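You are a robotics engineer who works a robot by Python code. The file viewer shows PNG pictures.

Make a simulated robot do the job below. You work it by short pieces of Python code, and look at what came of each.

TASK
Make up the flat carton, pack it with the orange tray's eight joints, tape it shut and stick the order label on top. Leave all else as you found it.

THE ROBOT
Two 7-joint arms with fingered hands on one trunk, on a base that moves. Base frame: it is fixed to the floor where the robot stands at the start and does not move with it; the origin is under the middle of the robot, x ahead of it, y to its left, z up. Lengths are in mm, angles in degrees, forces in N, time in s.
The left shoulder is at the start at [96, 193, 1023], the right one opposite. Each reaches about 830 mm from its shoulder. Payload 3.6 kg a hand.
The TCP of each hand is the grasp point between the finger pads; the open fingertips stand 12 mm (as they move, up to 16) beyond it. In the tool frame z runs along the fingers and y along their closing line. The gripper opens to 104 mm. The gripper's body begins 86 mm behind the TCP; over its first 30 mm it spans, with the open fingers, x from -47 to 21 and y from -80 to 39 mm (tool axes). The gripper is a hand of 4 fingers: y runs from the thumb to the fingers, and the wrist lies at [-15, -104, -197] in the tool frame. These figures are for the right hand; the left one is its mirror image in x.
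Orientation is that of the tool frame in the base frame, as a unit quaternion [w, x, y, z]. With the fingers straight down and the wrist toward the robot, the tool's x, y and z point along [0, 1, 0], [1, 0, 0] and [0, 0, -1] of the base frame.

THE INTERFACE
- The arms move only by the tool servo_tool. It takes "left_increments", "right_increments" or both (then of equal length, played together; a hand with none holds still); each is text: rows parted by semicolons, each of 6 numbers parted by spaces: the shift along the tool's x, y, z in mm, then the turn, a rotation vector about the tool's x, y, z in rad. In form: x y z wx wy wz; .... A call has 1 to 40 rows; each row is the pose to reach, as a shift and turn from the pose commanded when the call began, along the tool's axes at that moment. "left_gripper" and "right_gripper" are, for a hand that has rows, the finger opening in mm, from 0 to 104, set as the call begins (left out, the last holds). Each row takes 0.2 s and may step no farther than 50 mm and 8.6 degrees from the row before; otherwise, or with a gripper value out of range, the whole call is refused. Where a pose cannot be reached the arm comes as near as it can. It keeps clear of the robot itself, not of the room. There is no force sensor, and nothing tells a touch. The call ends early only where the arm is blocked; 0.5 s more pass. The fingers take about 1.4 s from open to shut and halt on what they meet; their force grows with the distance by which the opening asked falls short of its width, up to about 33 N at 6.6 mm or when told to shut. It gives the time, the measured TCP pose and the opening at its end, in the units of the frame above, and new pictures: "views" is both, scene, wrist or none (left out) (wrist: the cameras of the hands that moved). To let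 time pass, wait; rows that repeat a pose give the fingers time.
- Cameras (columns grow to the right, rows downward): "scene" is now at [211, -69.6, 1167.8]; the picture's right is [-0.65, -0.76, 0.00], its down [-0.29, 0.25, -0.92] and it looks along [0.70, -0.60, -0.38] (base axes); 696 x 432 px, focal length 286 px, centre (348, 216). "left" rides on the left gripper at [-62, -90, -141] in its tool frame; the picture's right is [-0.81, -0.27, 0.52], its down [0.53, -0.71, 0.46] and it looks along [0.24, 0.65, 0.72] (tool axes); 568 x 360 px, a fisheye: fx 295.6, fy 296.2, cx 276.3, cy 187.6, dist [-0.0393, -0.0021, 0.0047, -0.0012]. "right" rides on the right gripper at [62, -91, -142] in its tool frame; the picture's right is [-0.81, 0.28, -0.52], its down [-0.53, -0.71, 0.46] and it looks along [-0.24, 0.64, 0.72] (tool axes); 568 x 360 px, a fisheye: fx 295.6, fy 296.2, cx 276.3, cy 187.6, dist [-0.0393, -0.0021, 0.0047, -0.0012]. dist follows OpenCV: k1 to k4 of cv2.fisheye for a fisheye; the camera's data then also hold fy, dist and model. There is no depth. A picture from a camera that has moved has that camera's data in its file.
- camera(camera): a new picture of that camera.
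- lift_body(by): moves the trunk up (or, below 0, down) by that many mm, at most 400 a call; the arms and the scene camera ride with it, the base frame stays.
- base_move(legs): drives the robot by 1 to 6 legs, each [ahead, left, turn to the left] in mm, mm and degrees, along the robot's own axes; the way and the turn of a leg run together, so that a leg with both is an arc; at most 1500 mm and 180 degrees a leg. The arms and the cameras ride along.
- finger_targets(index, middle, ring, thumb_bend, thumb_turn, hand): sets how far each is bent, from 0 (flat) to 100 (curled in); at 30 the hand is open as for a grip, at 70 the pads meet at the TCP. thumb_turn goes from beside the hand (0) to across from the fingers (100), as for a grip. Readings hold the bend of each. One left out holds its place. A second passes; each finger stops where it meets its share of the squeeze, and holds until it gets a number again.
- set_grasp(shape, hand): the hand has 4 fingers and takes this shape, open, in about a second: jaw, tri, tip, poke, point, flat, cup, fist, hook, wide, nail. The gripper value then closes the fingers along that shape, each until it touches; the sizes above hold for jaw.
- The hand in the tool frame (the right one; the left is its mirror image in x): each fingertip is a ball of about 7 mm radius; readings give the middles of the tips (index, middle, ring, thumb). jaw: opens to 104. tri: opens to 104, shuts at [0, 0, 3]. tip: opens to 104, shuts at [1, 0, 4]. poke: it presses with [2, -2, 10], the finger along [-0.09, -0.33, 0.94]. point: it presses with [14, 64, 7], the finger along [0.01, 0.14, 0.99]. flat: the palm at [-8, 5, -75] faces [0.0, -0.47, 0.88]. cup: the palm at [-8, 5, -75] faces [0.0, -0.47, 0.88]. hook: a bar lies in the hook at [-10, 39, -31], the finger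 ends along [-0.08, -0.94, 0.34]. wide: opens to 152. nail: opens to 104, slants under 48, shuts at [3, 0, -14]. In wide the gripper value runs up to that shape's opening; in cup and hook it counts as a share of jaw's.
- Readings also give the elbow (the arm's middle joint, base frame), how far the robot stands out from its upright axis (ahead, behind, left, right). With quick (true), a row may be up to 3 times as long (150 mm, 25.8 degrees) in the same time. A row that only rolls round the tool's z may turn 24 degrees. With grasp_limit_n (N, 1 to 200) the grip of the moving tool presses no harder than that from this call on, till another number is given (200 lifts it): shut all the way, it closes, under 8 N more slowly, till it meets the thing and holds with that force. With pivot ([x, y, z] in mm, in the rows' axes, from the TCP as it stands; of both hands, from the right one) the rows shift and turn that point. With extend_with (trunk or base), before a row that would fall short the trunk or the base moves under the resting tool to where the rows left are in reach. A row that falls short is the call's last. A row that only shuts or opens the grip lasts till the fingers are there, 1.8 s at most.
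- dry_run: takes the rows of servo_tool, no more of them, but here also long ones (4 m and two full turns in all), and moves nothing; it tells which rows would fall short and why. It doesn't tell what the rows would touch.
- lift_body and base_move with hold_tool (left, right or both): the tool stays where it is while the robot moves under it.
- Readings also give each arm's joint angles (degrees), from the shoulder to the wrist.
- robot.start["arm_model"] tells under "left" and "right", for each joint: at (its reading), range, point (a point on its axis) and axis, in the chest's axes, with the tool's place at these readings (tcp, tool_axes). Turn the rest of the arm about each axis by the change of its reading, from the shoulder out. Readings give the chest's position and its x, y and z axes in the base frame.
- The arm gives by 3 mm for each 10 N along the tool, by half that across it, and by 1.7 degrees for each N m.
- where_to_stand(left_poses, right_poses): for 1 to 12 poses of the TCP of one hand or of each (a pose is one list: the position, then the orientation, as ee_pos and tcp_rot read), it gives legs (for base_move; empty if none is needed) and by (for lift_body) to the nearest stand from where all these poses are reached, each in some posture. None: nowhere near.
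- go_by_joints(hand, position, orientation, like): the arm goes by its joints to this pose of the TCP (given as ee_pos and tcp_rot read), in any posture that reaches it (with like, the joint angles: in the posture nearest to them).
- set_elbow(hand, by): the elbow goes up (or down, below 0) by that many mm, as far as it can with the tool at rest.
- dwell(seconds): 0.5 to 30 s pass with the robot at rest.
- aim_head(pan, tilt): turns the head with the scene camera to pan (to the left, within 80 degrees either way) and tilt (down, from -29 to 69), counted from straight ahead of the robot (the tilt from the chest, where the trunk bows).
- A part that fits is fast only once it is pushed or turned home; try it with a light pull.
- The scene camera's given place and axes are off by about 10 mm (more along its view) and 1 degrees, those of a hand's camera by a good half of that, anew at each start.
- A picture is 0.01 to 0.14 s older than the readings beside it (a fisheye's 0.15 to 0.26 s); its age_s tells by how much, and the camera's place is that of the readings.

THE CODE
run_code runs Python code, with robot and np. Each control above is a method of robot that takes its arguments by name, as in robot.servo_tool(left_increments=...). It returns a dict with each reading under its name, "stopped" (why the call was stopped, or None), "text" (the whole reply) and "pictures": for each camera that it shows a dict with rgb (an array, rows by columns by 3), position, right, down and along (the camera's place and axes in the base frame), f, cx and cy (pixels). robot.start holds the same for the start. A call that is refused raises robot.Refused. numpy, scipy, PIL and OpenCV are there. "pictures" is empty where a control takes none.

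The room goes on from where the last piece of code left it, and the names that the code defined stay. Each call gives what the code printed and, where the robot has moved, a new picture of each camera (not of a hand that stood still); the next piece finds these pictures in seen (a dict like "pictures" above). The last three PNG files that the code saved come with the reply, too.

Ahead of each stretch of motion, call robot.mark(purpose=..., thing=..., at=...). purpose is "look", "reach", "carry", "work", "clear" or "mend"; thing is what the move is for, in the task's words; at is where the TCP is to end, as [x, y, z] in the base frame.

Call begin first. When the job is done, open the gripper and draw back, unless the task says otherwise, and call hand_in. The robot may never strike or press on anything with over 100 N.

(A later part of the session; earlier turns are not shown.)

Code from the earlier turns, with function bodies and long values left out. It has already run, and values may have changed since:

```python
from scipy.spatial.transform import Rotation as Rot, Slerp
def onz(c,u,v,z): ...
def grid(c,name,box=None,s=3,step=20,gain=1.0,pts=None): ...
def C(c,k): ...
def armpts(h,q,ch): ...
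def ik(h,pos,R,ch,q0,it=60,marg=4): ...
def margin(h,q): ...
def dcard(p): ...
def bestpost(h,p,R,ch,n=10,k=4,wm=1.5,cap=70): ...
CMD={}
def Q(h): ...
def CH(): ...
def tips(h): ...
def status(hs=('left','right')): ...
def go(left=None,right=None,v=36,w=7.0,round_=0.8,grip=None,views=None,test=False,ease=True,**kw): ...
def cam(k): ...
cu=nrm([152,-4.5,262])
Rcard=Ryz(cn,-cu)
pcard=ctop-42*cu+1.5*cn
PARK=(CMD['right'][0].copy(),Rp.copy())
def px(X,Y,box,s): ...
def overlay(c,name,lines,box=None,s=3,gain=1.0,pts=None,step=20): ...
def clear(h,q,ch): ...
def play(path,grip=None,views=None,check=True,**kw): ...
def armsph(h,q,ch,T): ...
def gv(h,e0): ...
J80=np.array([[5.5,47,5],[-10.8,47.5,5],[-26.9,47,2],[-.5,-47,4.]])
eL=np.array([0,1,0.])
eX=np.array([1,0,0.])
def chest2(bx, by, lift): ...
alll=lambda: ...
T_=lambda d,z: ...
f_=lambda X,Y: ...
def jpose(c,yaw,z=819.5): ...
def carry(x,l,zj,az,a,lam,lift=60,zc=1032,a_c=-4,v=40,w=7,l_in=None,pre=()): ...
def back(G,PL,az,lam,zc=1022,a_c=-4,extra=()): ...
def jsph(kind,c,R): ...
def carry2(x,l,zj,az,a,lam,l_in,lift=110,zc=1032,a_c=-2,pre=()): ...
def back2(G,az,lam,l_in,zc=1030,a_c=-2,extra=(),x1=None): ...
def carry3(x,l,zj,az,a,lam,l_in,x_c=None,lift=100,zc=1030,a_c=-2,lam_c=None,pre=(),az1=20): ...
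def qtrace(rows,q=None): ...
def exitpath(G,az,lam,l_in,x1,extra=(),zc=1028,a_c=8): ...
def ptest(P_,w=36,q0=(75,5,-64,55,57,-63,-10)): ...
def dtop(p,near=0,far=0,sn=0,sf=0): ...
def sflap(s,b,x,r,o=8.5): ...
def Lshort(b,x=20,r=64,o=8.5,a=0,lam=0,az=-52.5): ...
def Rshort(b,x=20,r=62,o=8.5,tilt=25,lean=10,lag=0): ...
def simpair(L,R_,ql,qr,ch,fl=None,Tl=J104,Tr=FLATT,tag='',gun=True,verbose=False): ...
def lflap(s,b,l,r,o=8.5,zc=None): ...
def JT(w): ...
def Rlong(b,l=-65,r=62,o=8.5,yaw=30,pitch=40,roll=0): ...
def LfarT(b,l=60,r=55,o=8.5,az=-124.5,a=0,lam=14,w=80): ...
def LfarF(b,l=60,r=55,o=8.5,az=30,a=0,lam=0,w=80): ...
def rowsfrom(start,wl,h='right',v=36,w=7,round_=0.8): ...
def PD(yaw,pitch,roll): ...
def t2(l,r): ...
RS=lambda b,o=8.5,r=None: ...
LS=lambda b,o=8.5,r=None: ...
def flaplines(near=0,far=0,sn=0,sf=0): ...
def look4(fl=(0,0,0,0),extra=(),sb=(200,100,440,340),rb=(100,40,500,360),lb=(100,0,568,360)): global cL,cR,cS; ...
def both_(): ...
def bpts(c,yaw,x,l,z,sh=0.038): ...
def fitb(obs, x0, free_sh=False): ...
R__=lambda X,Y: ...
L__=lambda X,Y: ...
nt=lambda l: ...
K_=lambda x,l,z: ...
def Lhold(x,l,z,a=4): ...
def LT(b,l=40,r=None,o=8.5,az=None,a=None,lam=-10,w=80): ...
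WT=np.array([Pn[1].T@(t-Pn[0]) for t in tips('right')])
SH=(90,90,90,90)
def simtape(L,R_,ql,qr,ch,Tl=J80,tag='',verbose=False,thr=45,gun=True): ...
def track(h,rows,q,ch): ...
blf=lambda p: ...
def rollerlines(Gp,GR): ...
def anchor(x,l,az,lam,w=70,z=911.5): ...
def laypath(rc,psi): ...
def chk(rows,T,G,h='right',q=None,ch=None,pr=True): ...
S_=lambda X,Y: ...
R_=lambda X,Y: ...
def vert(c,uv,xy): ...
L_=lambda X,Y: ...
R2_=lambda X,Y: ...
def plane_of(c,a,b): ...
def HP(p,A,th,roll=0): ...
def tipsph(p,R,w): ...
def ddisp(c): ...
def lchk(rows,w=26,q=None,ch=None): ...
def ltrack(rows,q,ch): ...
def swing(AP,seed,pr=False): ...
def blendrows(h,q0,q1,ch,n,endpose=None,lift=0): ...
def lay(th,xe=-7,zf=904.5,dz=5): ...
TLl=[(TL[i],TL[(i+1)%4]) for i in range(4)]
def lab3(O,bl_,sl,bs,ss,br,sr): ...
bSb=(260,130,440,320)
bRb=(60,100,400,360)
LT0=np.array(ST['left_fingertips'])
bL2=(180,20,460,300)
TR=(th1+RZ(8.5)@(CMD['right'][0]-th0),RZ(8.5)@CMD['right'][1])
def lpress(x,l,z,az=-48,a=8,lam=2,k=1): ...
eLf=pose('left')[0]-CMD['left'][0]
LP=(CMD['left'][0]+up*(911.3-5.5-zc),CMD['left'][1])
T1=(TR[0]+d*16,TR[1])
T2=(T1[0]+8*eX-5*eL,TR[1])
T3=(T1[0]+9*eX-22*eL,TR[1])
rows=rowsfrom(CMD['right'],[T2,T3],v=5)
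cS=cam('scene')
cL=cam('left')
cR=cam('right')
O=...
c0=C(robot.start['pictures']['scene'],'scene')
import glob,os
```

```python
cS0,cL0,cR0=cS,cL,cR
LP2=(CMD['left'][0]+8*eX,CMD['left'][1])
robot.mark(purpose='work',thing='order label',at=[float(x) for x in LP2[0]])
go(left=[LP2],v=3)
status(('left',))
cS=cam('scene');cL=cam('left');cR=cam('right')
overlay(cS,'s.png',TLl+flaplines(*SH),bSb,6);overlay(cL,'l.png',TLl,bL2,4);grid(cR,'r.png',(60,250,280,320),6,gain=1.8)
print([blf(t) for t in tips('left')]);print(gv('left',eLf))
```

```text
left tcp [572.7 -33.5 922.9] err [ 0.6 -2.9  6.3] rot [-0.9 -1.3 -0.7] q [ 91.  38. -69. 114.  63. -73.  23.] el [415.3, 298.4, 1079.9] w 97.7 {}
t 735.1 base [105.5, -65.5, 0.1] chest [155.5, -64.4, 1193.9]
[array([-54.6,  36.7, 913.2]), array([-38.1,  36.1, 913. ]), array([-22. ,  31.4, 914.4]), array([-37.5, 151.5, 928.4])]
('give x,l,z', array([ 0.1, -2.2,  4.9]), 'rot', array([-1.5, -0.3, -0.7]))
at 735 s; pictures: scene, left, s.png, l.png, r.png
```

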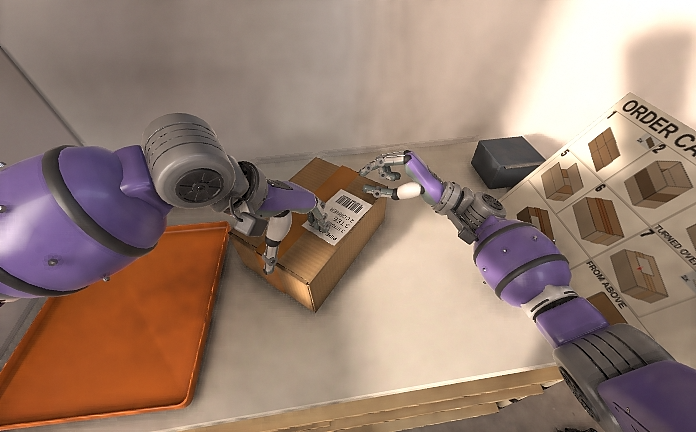

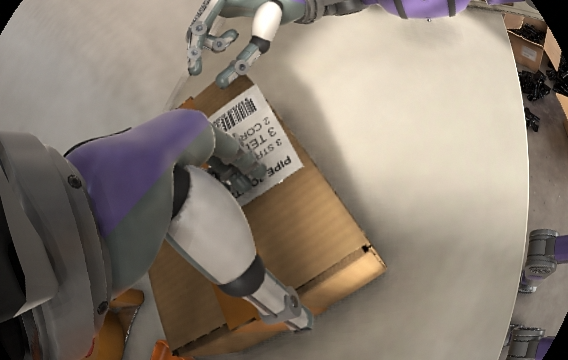

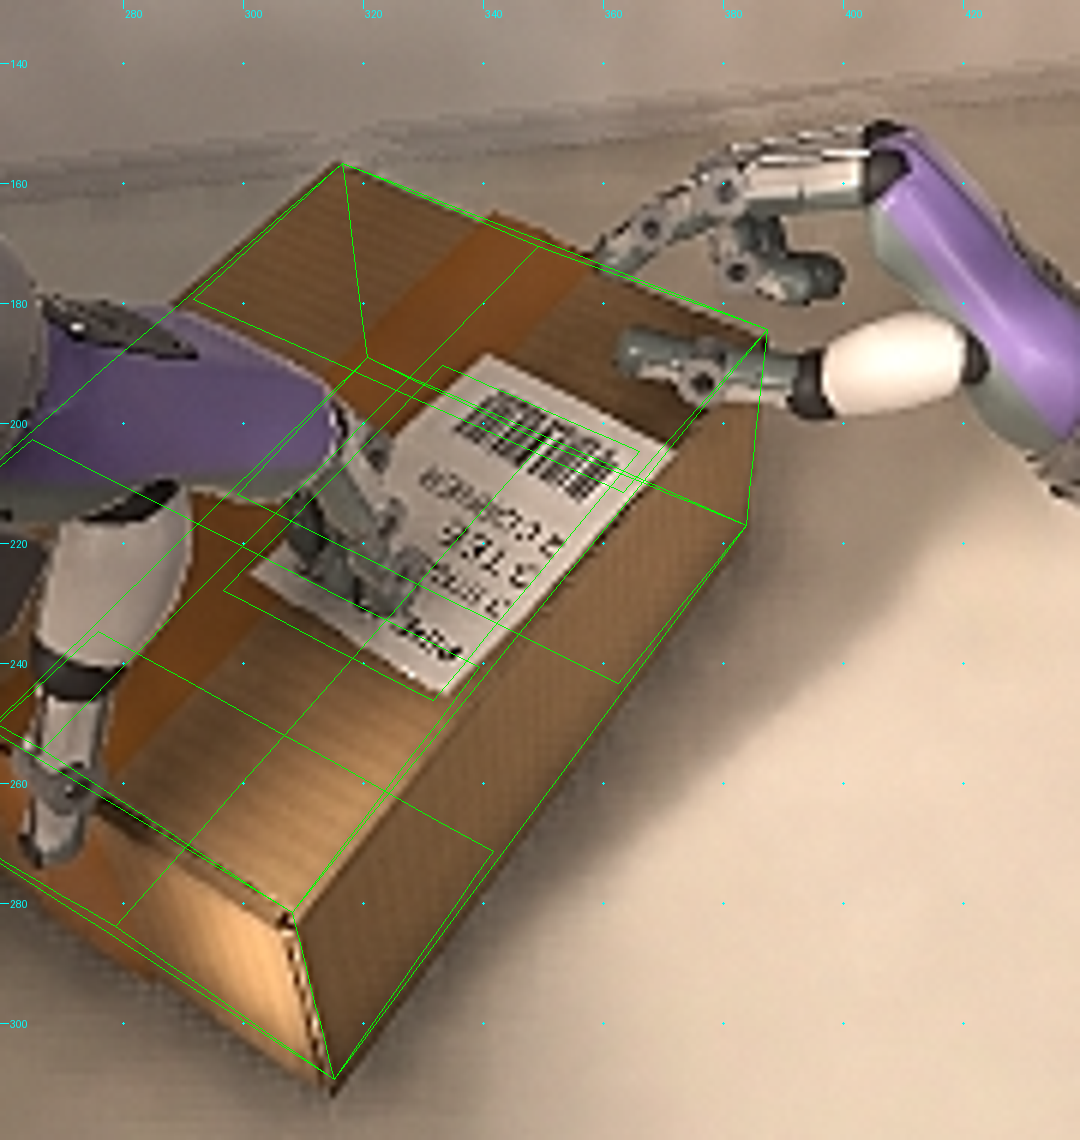

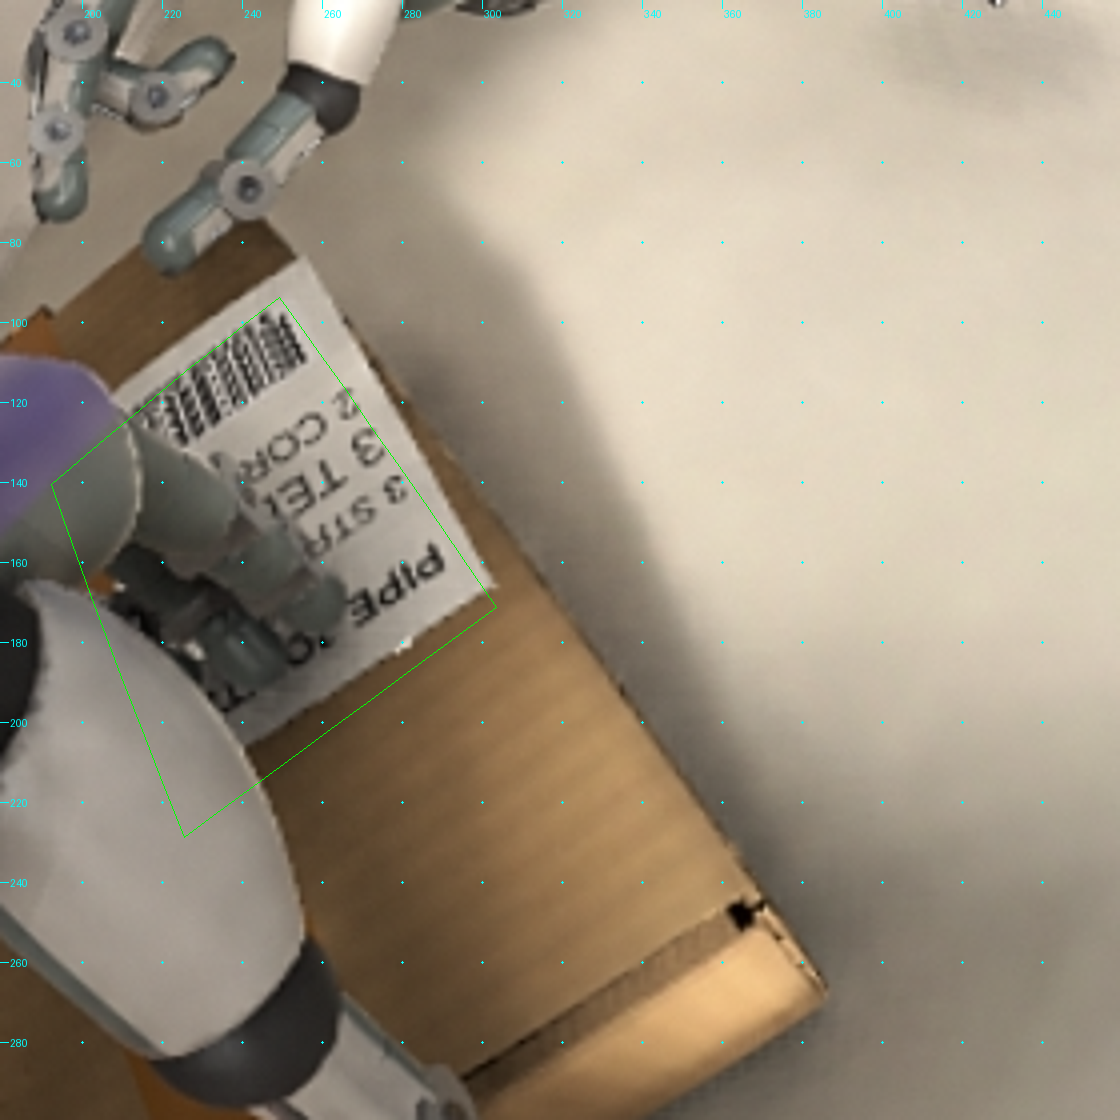

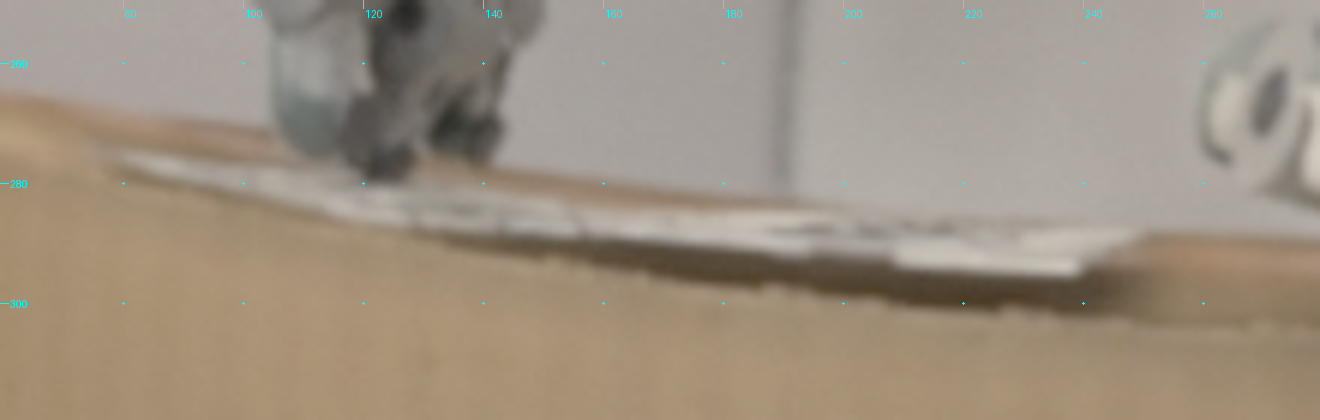

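```python
Rl=CMD['left'][1]
tip0=CMD['left'][0]+Rl@LT0[1]+eLf
print('cmd tip',blf(tip0),LP[0],CMD['left'][0])
zc=tip0[2]
LC=np.array([-51.8,-6.5]);ua=np.array([-9.,-115.]);ua/=np.linalg.norm(ua);va=np.array([-ua[1],ua[0]])  # ua: towards barcode end, va: towards +x
print(ua,va)
def lab(u,v,dz=0):
    x,l=LC+u*ua+v*va
    return lpress(x,l,zc+dz)
wl=[lab(-30,4),lab(50,0)]
rowsL=rowsfrom(CMD['left'],wl,'left',v=6)
print(len(rowsL),track('left',rowsL,Q('left'),CH()))
p,R=CMD['right']
for d in [(-20,-50,60),(-40,-40,80),(-30,-30,90),(-60,-30,100)]:
    rr_=rowsfrom(CMD['right'],[(p+np.array(d,float),R)],v=20)
    print(d,track('right',rr_,Q('right'),CH()))
print(PARK,pcard,Rcard,cu)
```

```text
cmd tip [-37.   36.4 906. ] [566.6 -36.5 916.6] [572.1 -30.6 916.6]
[-0.1 -1. ] [ 1.  -0.1]
18 (array([ 94.9,  21.1, -71.5,  93.3,  62.2, -72.8,  19.9]), 31, {})
(-20, -50, 60) (array([ 46.9,  33.3, -11. ,  79.6, -35. ,  56. , 109.1]), 47, {'card': 40, 'table': 41})
(-40, -40, 80) (array([ 43. ,  35.5, -10. ,  88.9, -35. ,  50.7, 112. ]), 48, {'card': 30, 'table': 42})
(-30, -30, 90) (array([ 45.6,  34.9, -11.7,  88.7, -36.1,  49. , 113.4]), 47, {'card': 35, 'table': 42})
(-60, -30, 100) (array([ 39.7,  37.8,  -9.1,  97.3, -35.2,  45.6, 114.9]), 47, {'card': 22, 'table': 41})
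(array([ 472., -596., 1027.]), array([[ 1. , -0. ,  0. ],
       [-0. , -0.9,  0.5],
       [-0. , -0.5, -0.9]])) [ 530.5 -316.4 1024.5] [[ 0.   0.9 -0.5]
 [ 1.  -0.   0. ]
 [-0.  -0.5 -0.9]] [ 0.5 -0.   0.9]
at 735 s; pictures: none, as the robot has not moved
```

```python
ch168=CH();ch250=chest2(105.5,-65.5,250)
print(ch168,ch250)
Rp=PARK[1];cuP=-Rp[:,2]
PRE=(PARK[0]+cuP*70,Rp)
for ch in (ch168,ch250):
    for P_ in (PRE,PARK):
        for q in bestpost('right',*P_,ch): print(np.round(q),round(margin('right',q)),{k:v for k,v in clear('right',q,ch).items() if v[0]<90},np.round(armpts('right',q,ch)[3]))
        print()
print([j['range'] for j in robot.start['arm_model']['right']['joints']] if 'joints' in robot.start['arm_model']['right'] else robot.start['arm_model']['right'])
```

```text
(array([ 155.5,  -64.4, 1193.9]), array([[ 0.9,  0. ,  0.4],
       [ 0. ,  1. , -0. ],
       [-0.4,  0. ,  0.9]])) (array([ 119.1,  -64. , 1282.3]), array([[ 1. ,  0. ,  0.3],
       [ 0. ,  1. ,  0. ],
       [-0.3,  0. ,  1. ]]))
[  31.  121.  -20.   82.  -63.   79. -105.] 26 {'card': (88, 'palm')} [ 190. -529. 1340.]
[ 31. 122. -21.  82. 117. -79.  75.] 25 {'card': (88, 'palm')} [ 190. -528. 1341.]
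[ 144.   12.   93.   82. -118.  -78.   -0.] 26 {'card': (88, 'palm')} [ 440. -351. 1321.]
[ 113.   18.   63.   82.  -82. -111.   -6.] 4 {'card': (88, 'palm')} [ 461. -380. 1182.]

[ 32. 119. -25.  94. 112. -71.  85.] 28 {'card': (18, 'palm')} [ 187. -535. 1329.]
[ 52. 104. -27.  94. -85.  88. -91.] 27 {'card': (18, 'palm')} [ 170. -563. 1251.]
[ 74.  98. -41.  94.  89. -96.  90.] 19 {'card': (18, 'palm')} [ 172. -569. 1216.]
[  20.  132.  -30.   94.  -50.   57. -104.] 15 {'card': (18, 'palm')} [ 220. -499. 1378.]

[  1.  96.  13.  80.  89. -89.  83.] 26 {'card': (88, 'palm')} [ 176. -566. 1309.]
[  1.  96.  13.  80. -91.  89. -97.] 26 {'card': (88, 'palm')} [ 176. -566. 1308.]
[106.  12.  85.  80. -90. -88.  -0.] 27 {'card': (88, 'palm')} [ 437. -352. 1284.]
[ 135.   17.  115.   80. -129.  -59.   10.] 32 {'card': (88, 'palm')} [ 396. -375. 1411.]

[ -9.  92.  18.  88. -95.  84. -89.] 31 {'card': (19, 'palm')} [ 171. -568. 1282.]
[-10.  92.  19.  88.  85. -84.  91.] 31 {'card': (19, 'palm')} [ 171. -568. 1282.]
[104.  89. -93.  88.  83. -85.  91.] 30 {'card': (18, 'palm')} [ 171. -568. 1274.]
[ 58.  89. -46.  88.  83. -86.  91.] 29 {'card': (18, 'palm')} [ 170. -568. 1272.]

{'at': [17.66, 72.56, 81.69, 132.01, 99.36, -114.45, 27.35], 'range': [[-66.0, 170.0], [-23.0, 147.0], [-147.0, 147.0], [2.0, 144.0], [-164.0, 164.0], [-115.0, 115.0], [-172.0, 172]], 'point': [[20.0, -124.6, 0.0], [20.0, -192.6, 0.0], [28.5, -281.9, -26.7], [44.0, -498.9, -61.6], [27.3, -486.8, 32.8], [-6.2, -405.0, 207.6], [46.6, -404.9, 192.2]], 'axis': [[0.0, -1.0, 0.0], [-0.9529, 0.0, -0.3033], [0.0909, -0.954, -0.2856], [-0.9847, -0.0433, -0.1687], [-0.1712, 0.4181, 0.8921], [0.1287, -0.8882, 0.441], [0.9601, 0.0002, -0.2798]], 'slides': [False, False, False, False, False, False, False], 'tcp':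 [195.5, -389.9, 112.0], 'tool_axes': [[-0.0001, 1.0, 0.0001], [0.8012, 0.0, 0.5984], [0.5984, 0.0002, -0.8012]]}
at 735 s; pictures: none, as the robot has not moved
```

```python
q0=Q('right');q1,e=ik('right',*PRE,ch250,np.array([1,96,13,80,-91,89,-97.]))
print(np.round(q1),e,np.degrees(Rot.from_matrix(Rp@CMD['right'][1].T).magnitude()))
Tt=np.array([[6,15,4],[-9,-3,-45],[-25,-7,-50],[0,-15,3.]])
print(J80,WT)
for ch in (ch168,ch250):
  for s in np.linspace(0,1,11):
    q=q0*(1-s)+q1*s;A=armpts('right',q,ch);S=armsph('right',q,ch,Tt)
    print(round(s,1),np.round(A[0]),np.round(A[3]),'card',min((round(dcard(c)-r),n) for c,r,n in S),'box',min((round(dtop(c,*SH)-r),n) for c,r,n in S),'disp',min(round(ddisp(c)-r) for c,r,n in S),{k:v for k,v in clear('right',q,ch).items() if v[0]<60 and k!='card'})
  print()
```

```text
[  1.  96.  13.  80. -91.  89. -97.] 0.02377263416705958 149.04746109833303
[[  5.5  47.    5. ]
 [-10.8  47.5   5. ]
 [-26.9  47.    2. ]
 [ -0.5 -47.    4. ]] [[  4.9  66.   -3.1]
 [-10.6  65.1  -0.4]
 [-27.9  62.1  -1.9]
 [  0.1 -55.4   3.4]]
0.0 [ 686. -173.  942.] [ 313. -377.  931.] card (69, 'fore') box (13, 'fing') disp 147 {'table': (39, 'fore')}
0.1 [ 671. -236.  888.] [ 286. -414.  938.] card (20, 'fore') box (15, 'fing') disp 141 {'table': (37, 'fore')}
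0.2 [ 650. -303.  848.] [ 259. -447.  951.] card (-21, 'fore') box (78, 'fing') disp 144 {'table': (15, 'cam')}
0.3 [ 625. -370.  825.] [ 235. -478.  971.] card (-52, 'fore') box (148, 'fing') disp 153 {'table': (3, 'cam')}
0.4 [ 599. -433.  816.] [ 215. -505.  997.] card (-61, 'fore') box (219, 'fing') disp 142 {'table': (16, 'cam')}
0.5 [ 573. -486.  821.] [ 199. -527. 1028.] card (-58, 'fore') box (284, 'fing') disp 156 {'table': (41, 'palm')}
0.6 [ 547. -530.  835.] [ 190. -545. 1063.] card (-56, 'fore') box (340, 'fing') disp 177 {'table': (50, 'palm')}
0.7 [ 523. -564.  854.] [ 186. -558. 1100.] card (-55, 'fore') box (377, 'fing') disp 200 {}
0.8 [ 500. -590.  877.] [ 190. -566. 1137.] card (-19, 'fore') box (406, 'fing') disp 224 {}
0.9 [ 479. -612.  904.] [ 200. -569. 1174.] card (-7, 'wrist') box (433, 'fing') disp 250 {}
1.0 [ 463. -632.  934.] [ 216. -567. 1209.] card (4, 'palm') box (450, 'cam') disp 263 {}

0.0 [ 689. -173. 1138.] [ 325. -377. 1056.] card (136, 'fore') box (183, 'wrist') disp 224 {}
0.1 [ 684. -236. 1083.] [ 296. -413. 1056.] card (97, 'fore') box (155, 'fing') disp 209 {}
0.2 [ 671. -303. 1040.] [ 268. -447. 1064.] card (53, 'fore') box (146, 'fing') disp 215 {}
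0.3 [ 652. -370. 1011.] [ 240. -477. 1079.] card (19, 'fore') box (170, 'fing') disp 191 {}
0.4 [ 628. -432.  998.] [ 215. -504. 1101.] card (-21, 'cam') box (222, 'fing') disp 169 {}
0.5 [ 601. -486.  998.] [ 194. -527. 1128.] card (-2, 'fore') box (282, 'fing') disp 180 {}
0.6 [ 573. -529. 1006.] [ 178. -545. 1161.] card (-1, 'palm') box (338, 'fing') disp 203 {}
0.7 [ 545. -563. 1021.] [ 168. -558. 1196.] card (-18, 'palm') box (388, 'fing') disp 231 {}
0.8 [ 518. -590. 1039.] [ 164. -566. 1234.] card (-9, 'fing') box (423, 'fing') disp 261 {}
0.9 [ 493. -612. 1061.] [ 167. -569. 1272.] card (4, 'fing') box (456, 'fing') disp 293 {}
1.0 [ 471. -631. 1088.] [ 176. -566. 1309.] card (22, 'fing') box (490, 'fing') disp 326 {}
at 735 s; pictures: none, as the robot has not moved
```

```python
p,R=CMD['right']
Rup=(p+np.array([5,-38,60.]),R)
rowsR=rowsfrom(CMD['right'],[Rup],v=14)
rowsR=rowsR+[rowsR[-1]]*(len(rowsL)-len(rowsR))
_=simtape(rowsL,rowsR,Q('left'),Q('right'),CH(),Tl=LT0*np.array([-1,1,1]),gun=False,thr=60)
robot.mark(purpose='work',thing='order label',at=[float(x) for x in rowsL[-1][0]])
play({'left':rowsL,'right':rowsR})
status()
cS=cam('scene');cL=cam('left');cR=cam('right')
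overlay(cS,'s.png',TLl,bSb,6);grid(cL,'l.png',(150,60,430,340),4);grid(cR,'r.png',(40,200,340,360),4,gain=1.6)
print([blf(t) for t in tips('left')]);print(gv('left',eLf))
```

```text
{'mL': (31, 0, ''), 'mR': (47, 0, ''), 'LR': (46, 17, 'fing/fing'), 'lfing': (-8, 0, 'fing'), 'rcard': (56, 7, 'fore'), 'rtable': (41, 0, 'fore'), 'rbox': (44, 0, 'palm'), 'rfing': (-8, 0, 'fing')} 
    L [ 95.  21. -71.  93.  62. -73.  20.] [ 456.  215. 1082.] R [ 52.  31. -13.  74. -36.  57. 108.] [ 316. -410.  952.]
left tcp [ 627.2 -108.9  923.4] err [ 0.3 -1.2  6.8] rot [-0.6 -1.1 -0.2] q [ 94.  21. -70.  95.  61. -73.  20.] el [456.3, 215.0, 1080.6] w 108.1 {}
right tcp [ 693.  -211.3 1000.8] err [ 1.1 -0.  -0.3] rot [-0.   0.2 -0.1] q [ 52.  31. -14.  74. -36.  56. 108.] el [316.7, -411.3, 952.3] w 17.0 {'card': (55, 'fore')}
t 739.4 base [105.5, -65.5, 0.1] chest [156.0, -64.1, 1193.9]
[array([-71.8, -54.7, 913.3]), array([-54.9, -64.5, 913.7]), array([-39.2, -59.7, 914.6]), array([-55.7,  60.2, 929.3])]
('give x,l,z', array([ 1.1, -0.8,  5.4]), 'rot', array([-1.2, -0.3, -0.2]))
at 739 s; pictures: scene, right, left, s.png, l.png, r.png
```

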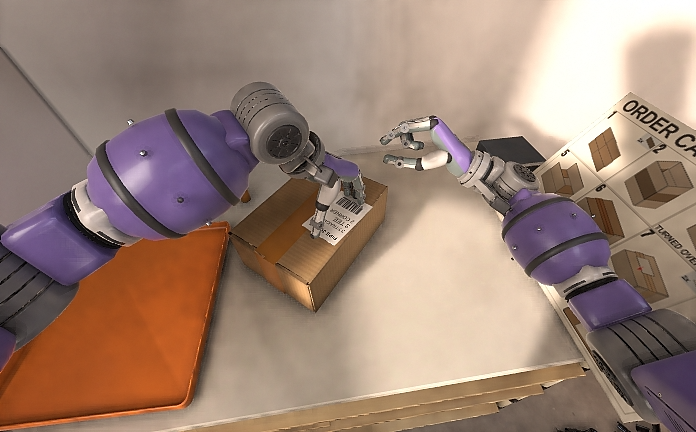

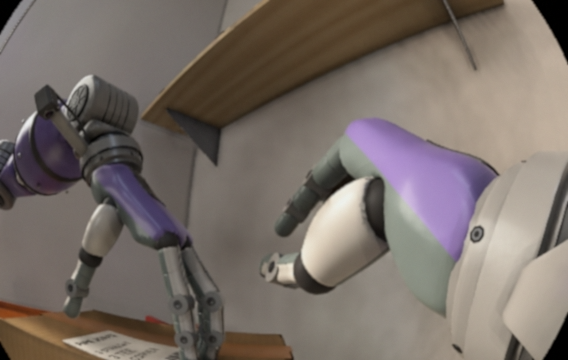

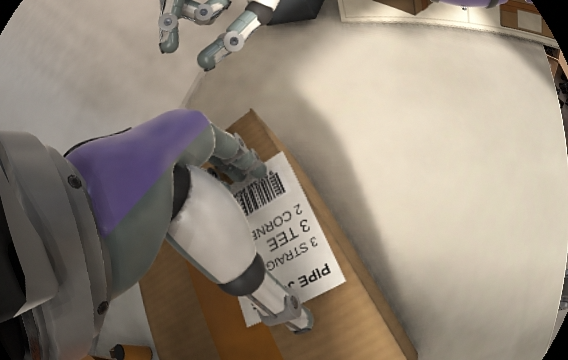

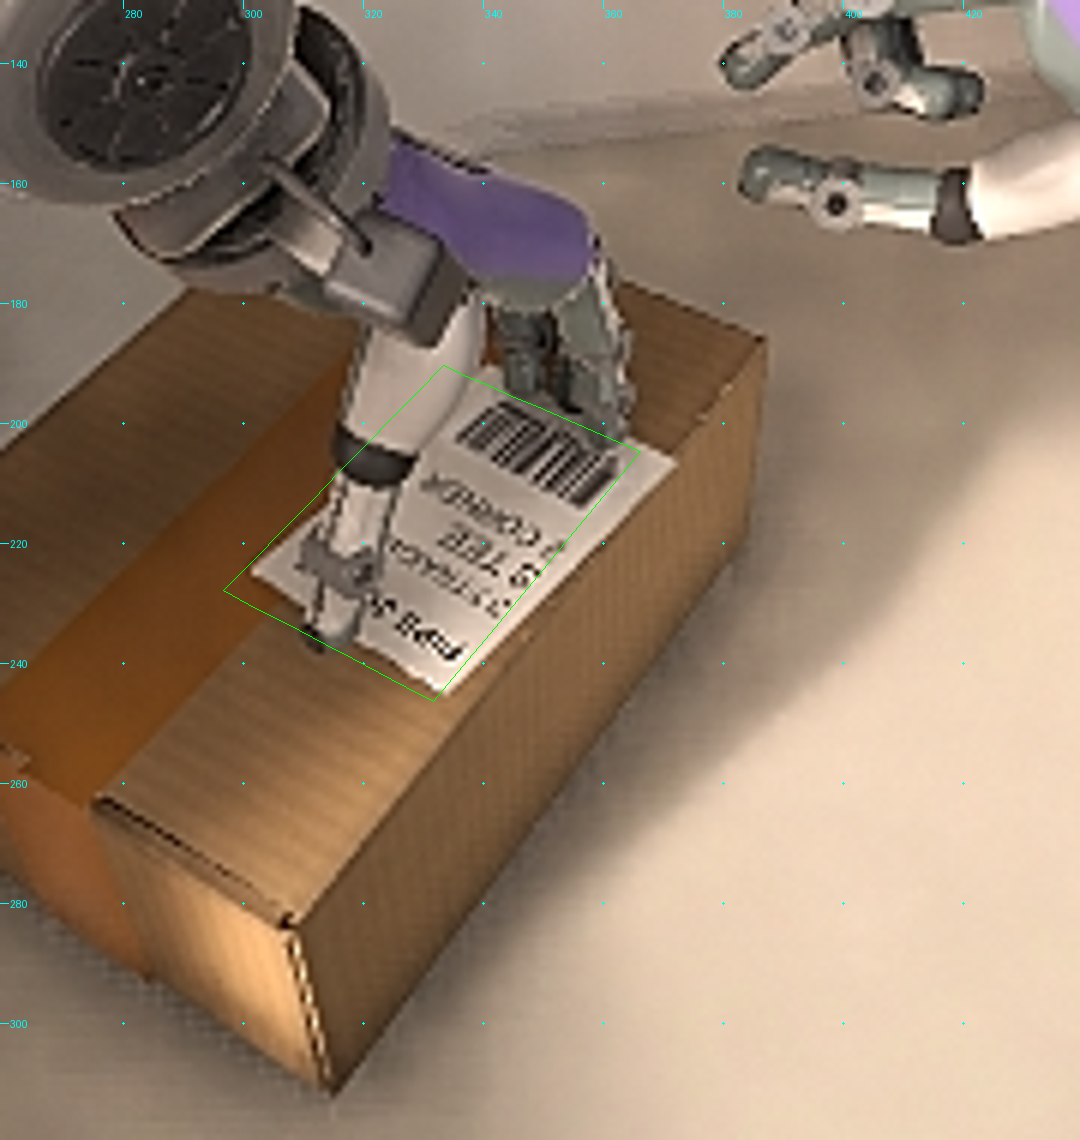

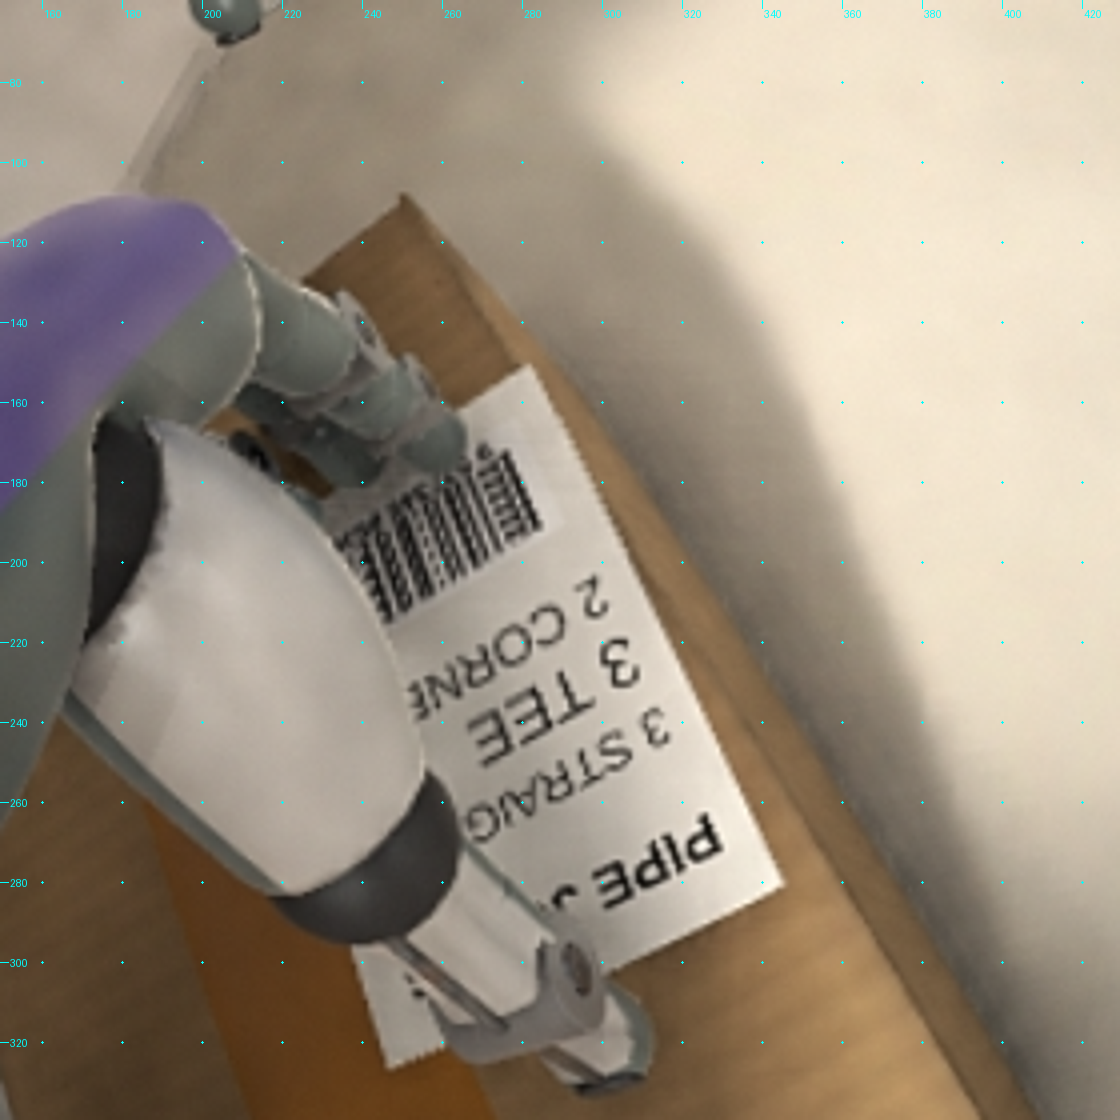

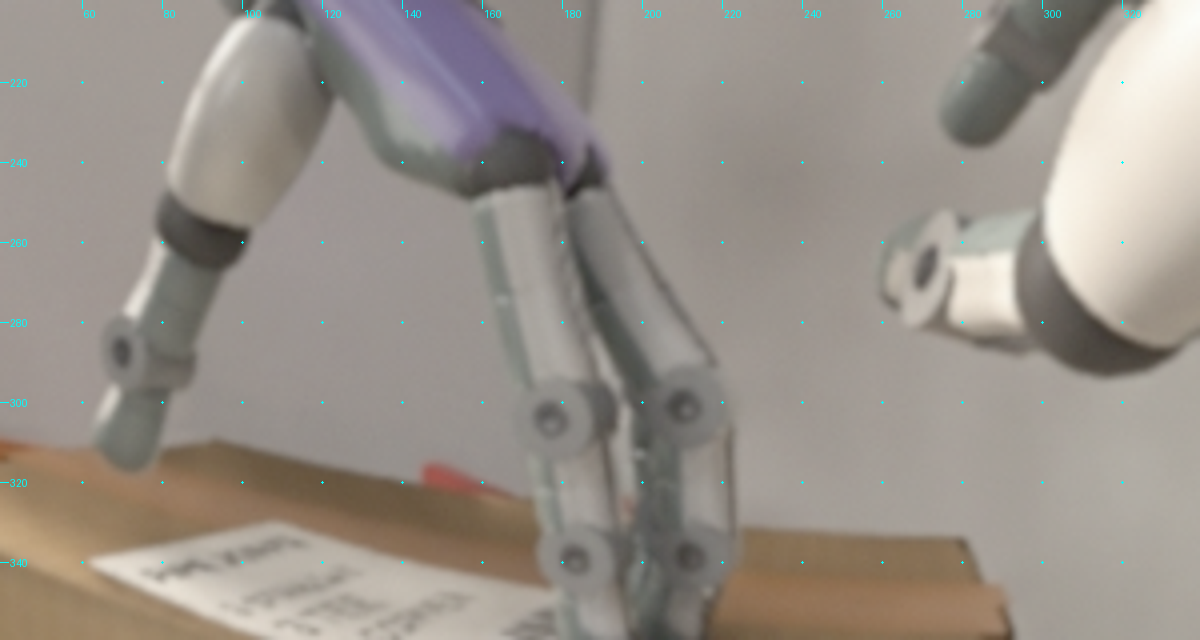

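```python
wl=[lab(46,-3,6),lab(42,-14,2),lab(40,-15,-1),lab(-50,-15,-1),lab(-50,16,0),lab(44,16,0)]
rowsL=rowsfrom(CMD['left'],wl,'left',v=[5,6,4,8,8,8],round_=0.5)
print(len(rowsL))
_=simtape(rowsL,[],Q('left'),Q('right'),CH(),Tl=LT0*np.array([-1,1,1]),gun=False,thr=60)
robot.mark(purpose='work',thing='order label',at=[float(x) for x in rowsL[-1][0]])
play({'left':rowsL})
status()
cS=cam('scene');cL=cam('left');cR=cam('right')
overlay(cS,'s.png',TLl,bSb,6);grid(cL,'l.png',(150,60,430,340),4);grid(cR,'r.png',(40,200,340,360),4,gain=1.6)
print([blf(t) for t in tips('left')]);print(gv('left',eLf))
```

```text
34
 {'mL': (27, 16, ''), 'mR': (54, 33, ''), 'LR': (47, 0, 'fing/fing'), 'lfing': (-8, 0, 'fing'), 'rcard': (55, 0, 'fore'), 'rfing': (40, 33, 'fing')} 
    L [ 94.  23. -70.  93.  63. -73.  17.] [ 454.  224. 1081.] R [ 52.  31. -14.  74. -36.  56. 108.] [ 316. -411.  952.]
left tcp [635.2 -93.3 919.9] err [ 0.5 -0.8  3.3] rot [-0.  -0.3 -0.3] q [ 95.  23. -71.  93.  64. -73.  18.] el [456.0, 227.3, 1081.5] w 98.3 {}
right tcp [ 693.2 -211.5 1001. ] err [ 1.3 -0.2 -0.1] rot [-0.   0.2 -0.1] q [ 52.  31. -14.  74. -36.  56. 108.] el [316.7, -411.3, 952.3] w 17.0 {'card': (56, 'fore')}
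t 746.6 base [105.5, -65.5, 0.1] chest [156.2, -63.6, 1193.8]
[array([-55.4, -51.4, 909.2]), array([-38.2, -52.8, 907.7]), array([-22.5, -54.7, 910. ]), array([-38.8,  64.9, 926.8])]
('give x,l,z', array([ 1.6, -0.7,  1.9]), 'rot', array([-0.2, -0.2, -0.3]))
at 747 s; pictures: scene, left, s.png, l.png, r.png
```

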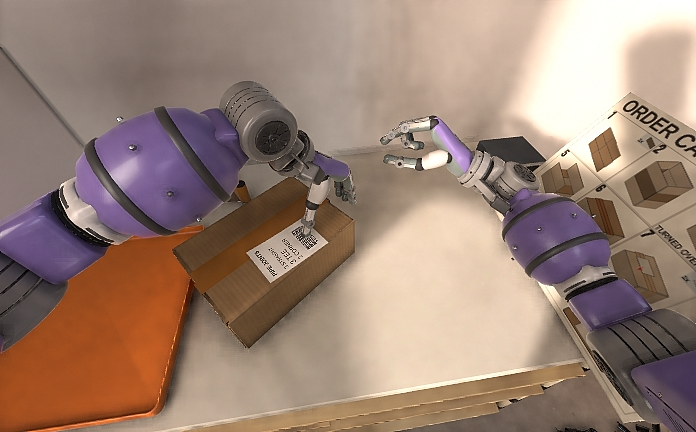

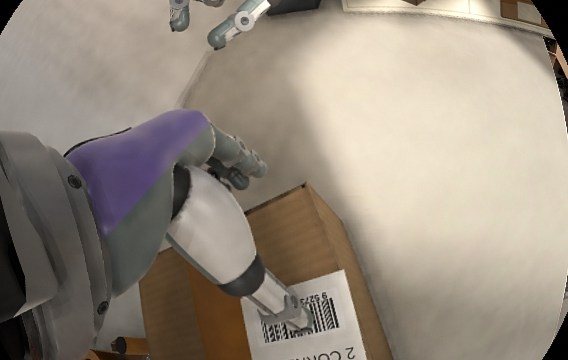

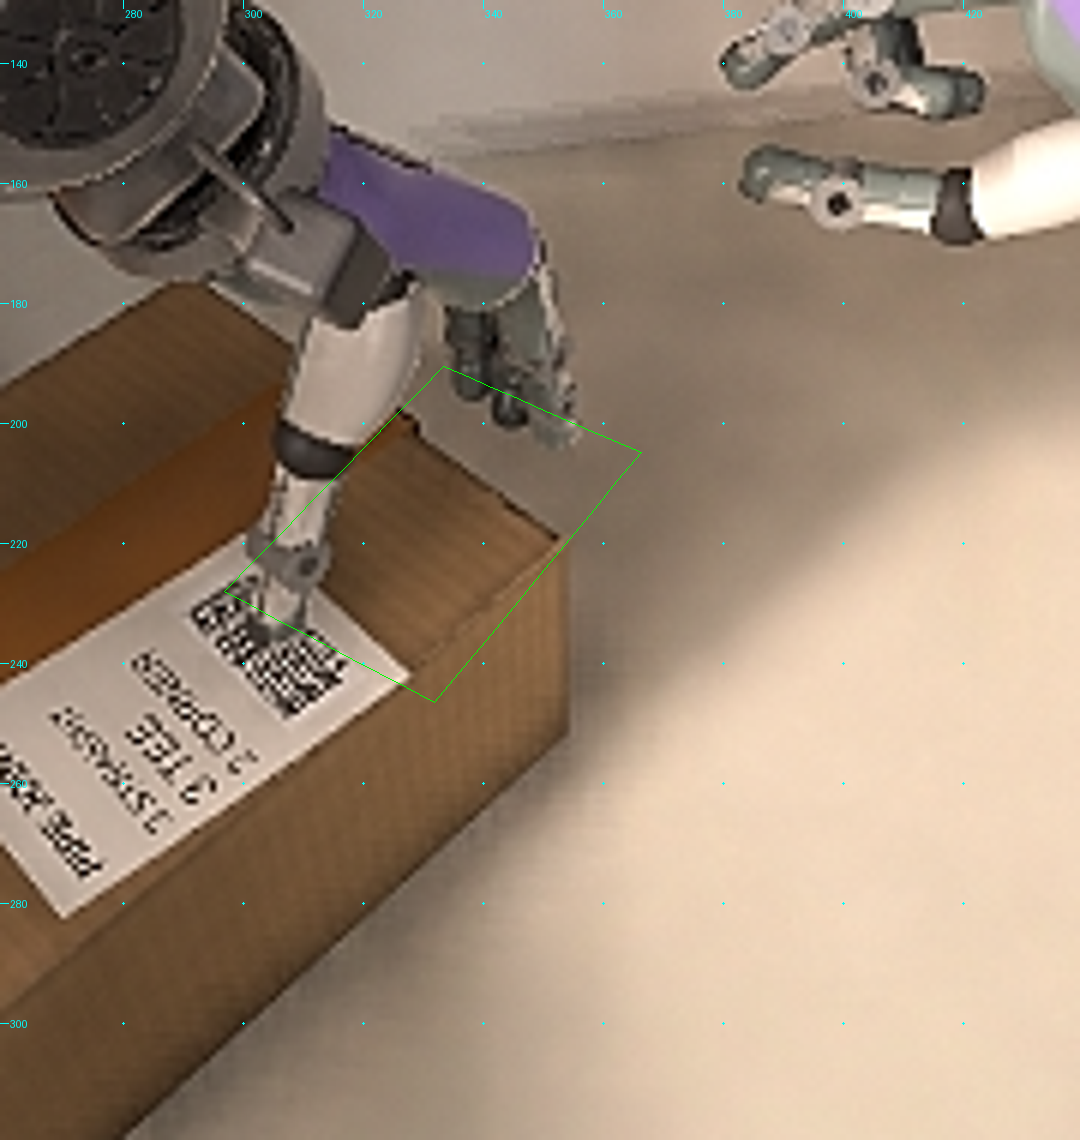

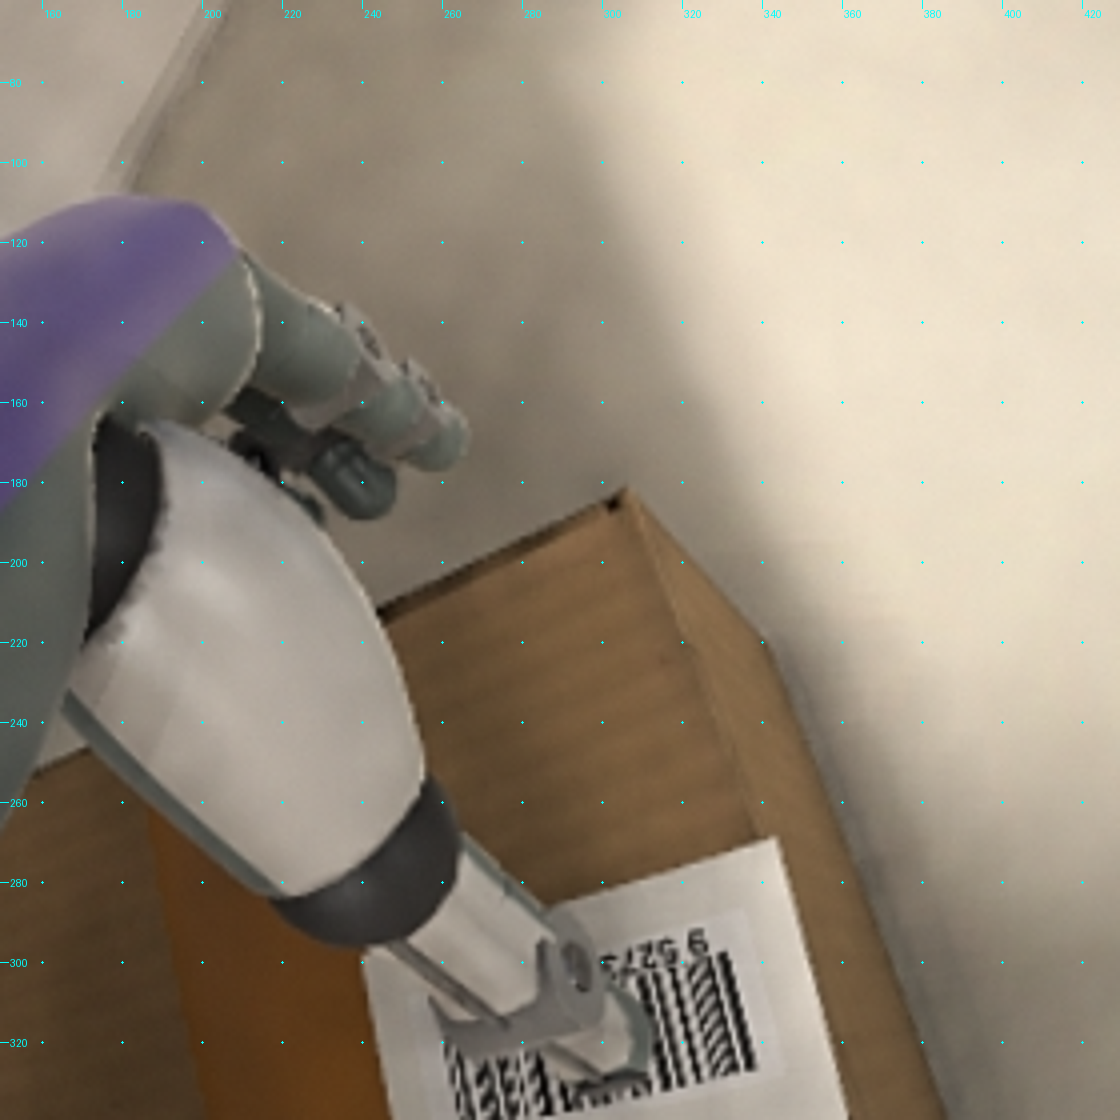

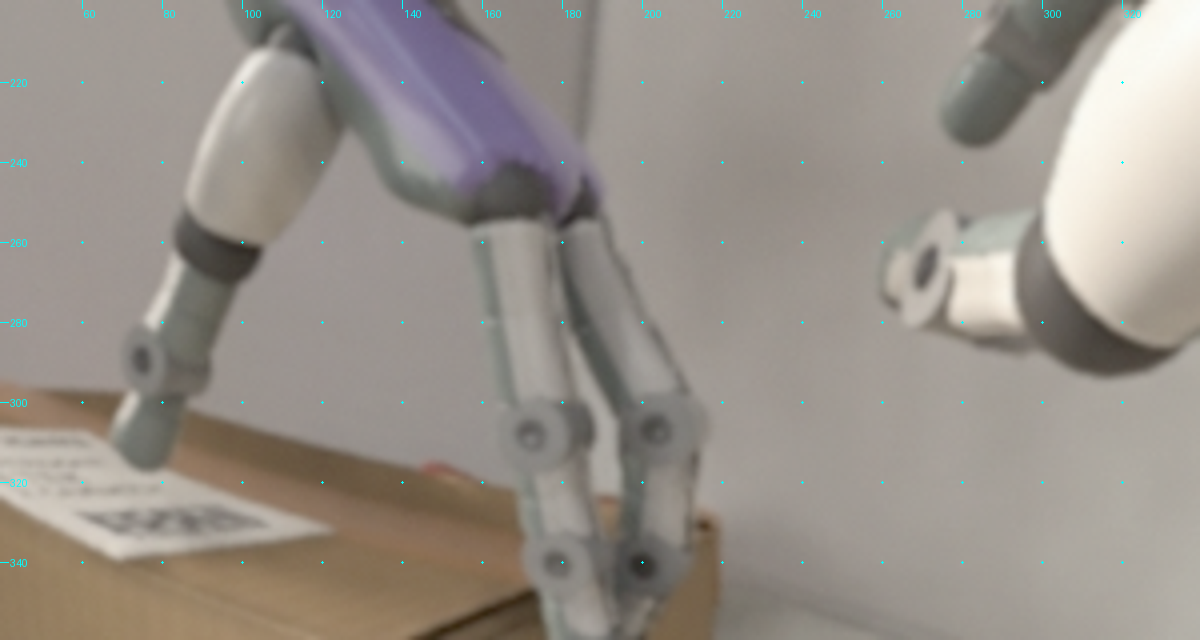

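```python
cSd=cS;cLd=cL;cRd=cR
grid(cS,'s.png',(0,150,400,432),3.2)
grid(c0 if False else cS0,'s0.png',(0,150,400,432),3.2)
grid(cR,'r.png',(0,150,300,360),4,gain=1.5)
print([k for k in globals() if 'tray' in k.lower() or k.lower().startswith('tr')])
```

```text
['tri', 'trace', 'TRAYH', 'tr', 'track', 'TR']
at 747 s; pictures: s.png, s0.png, r.png
```

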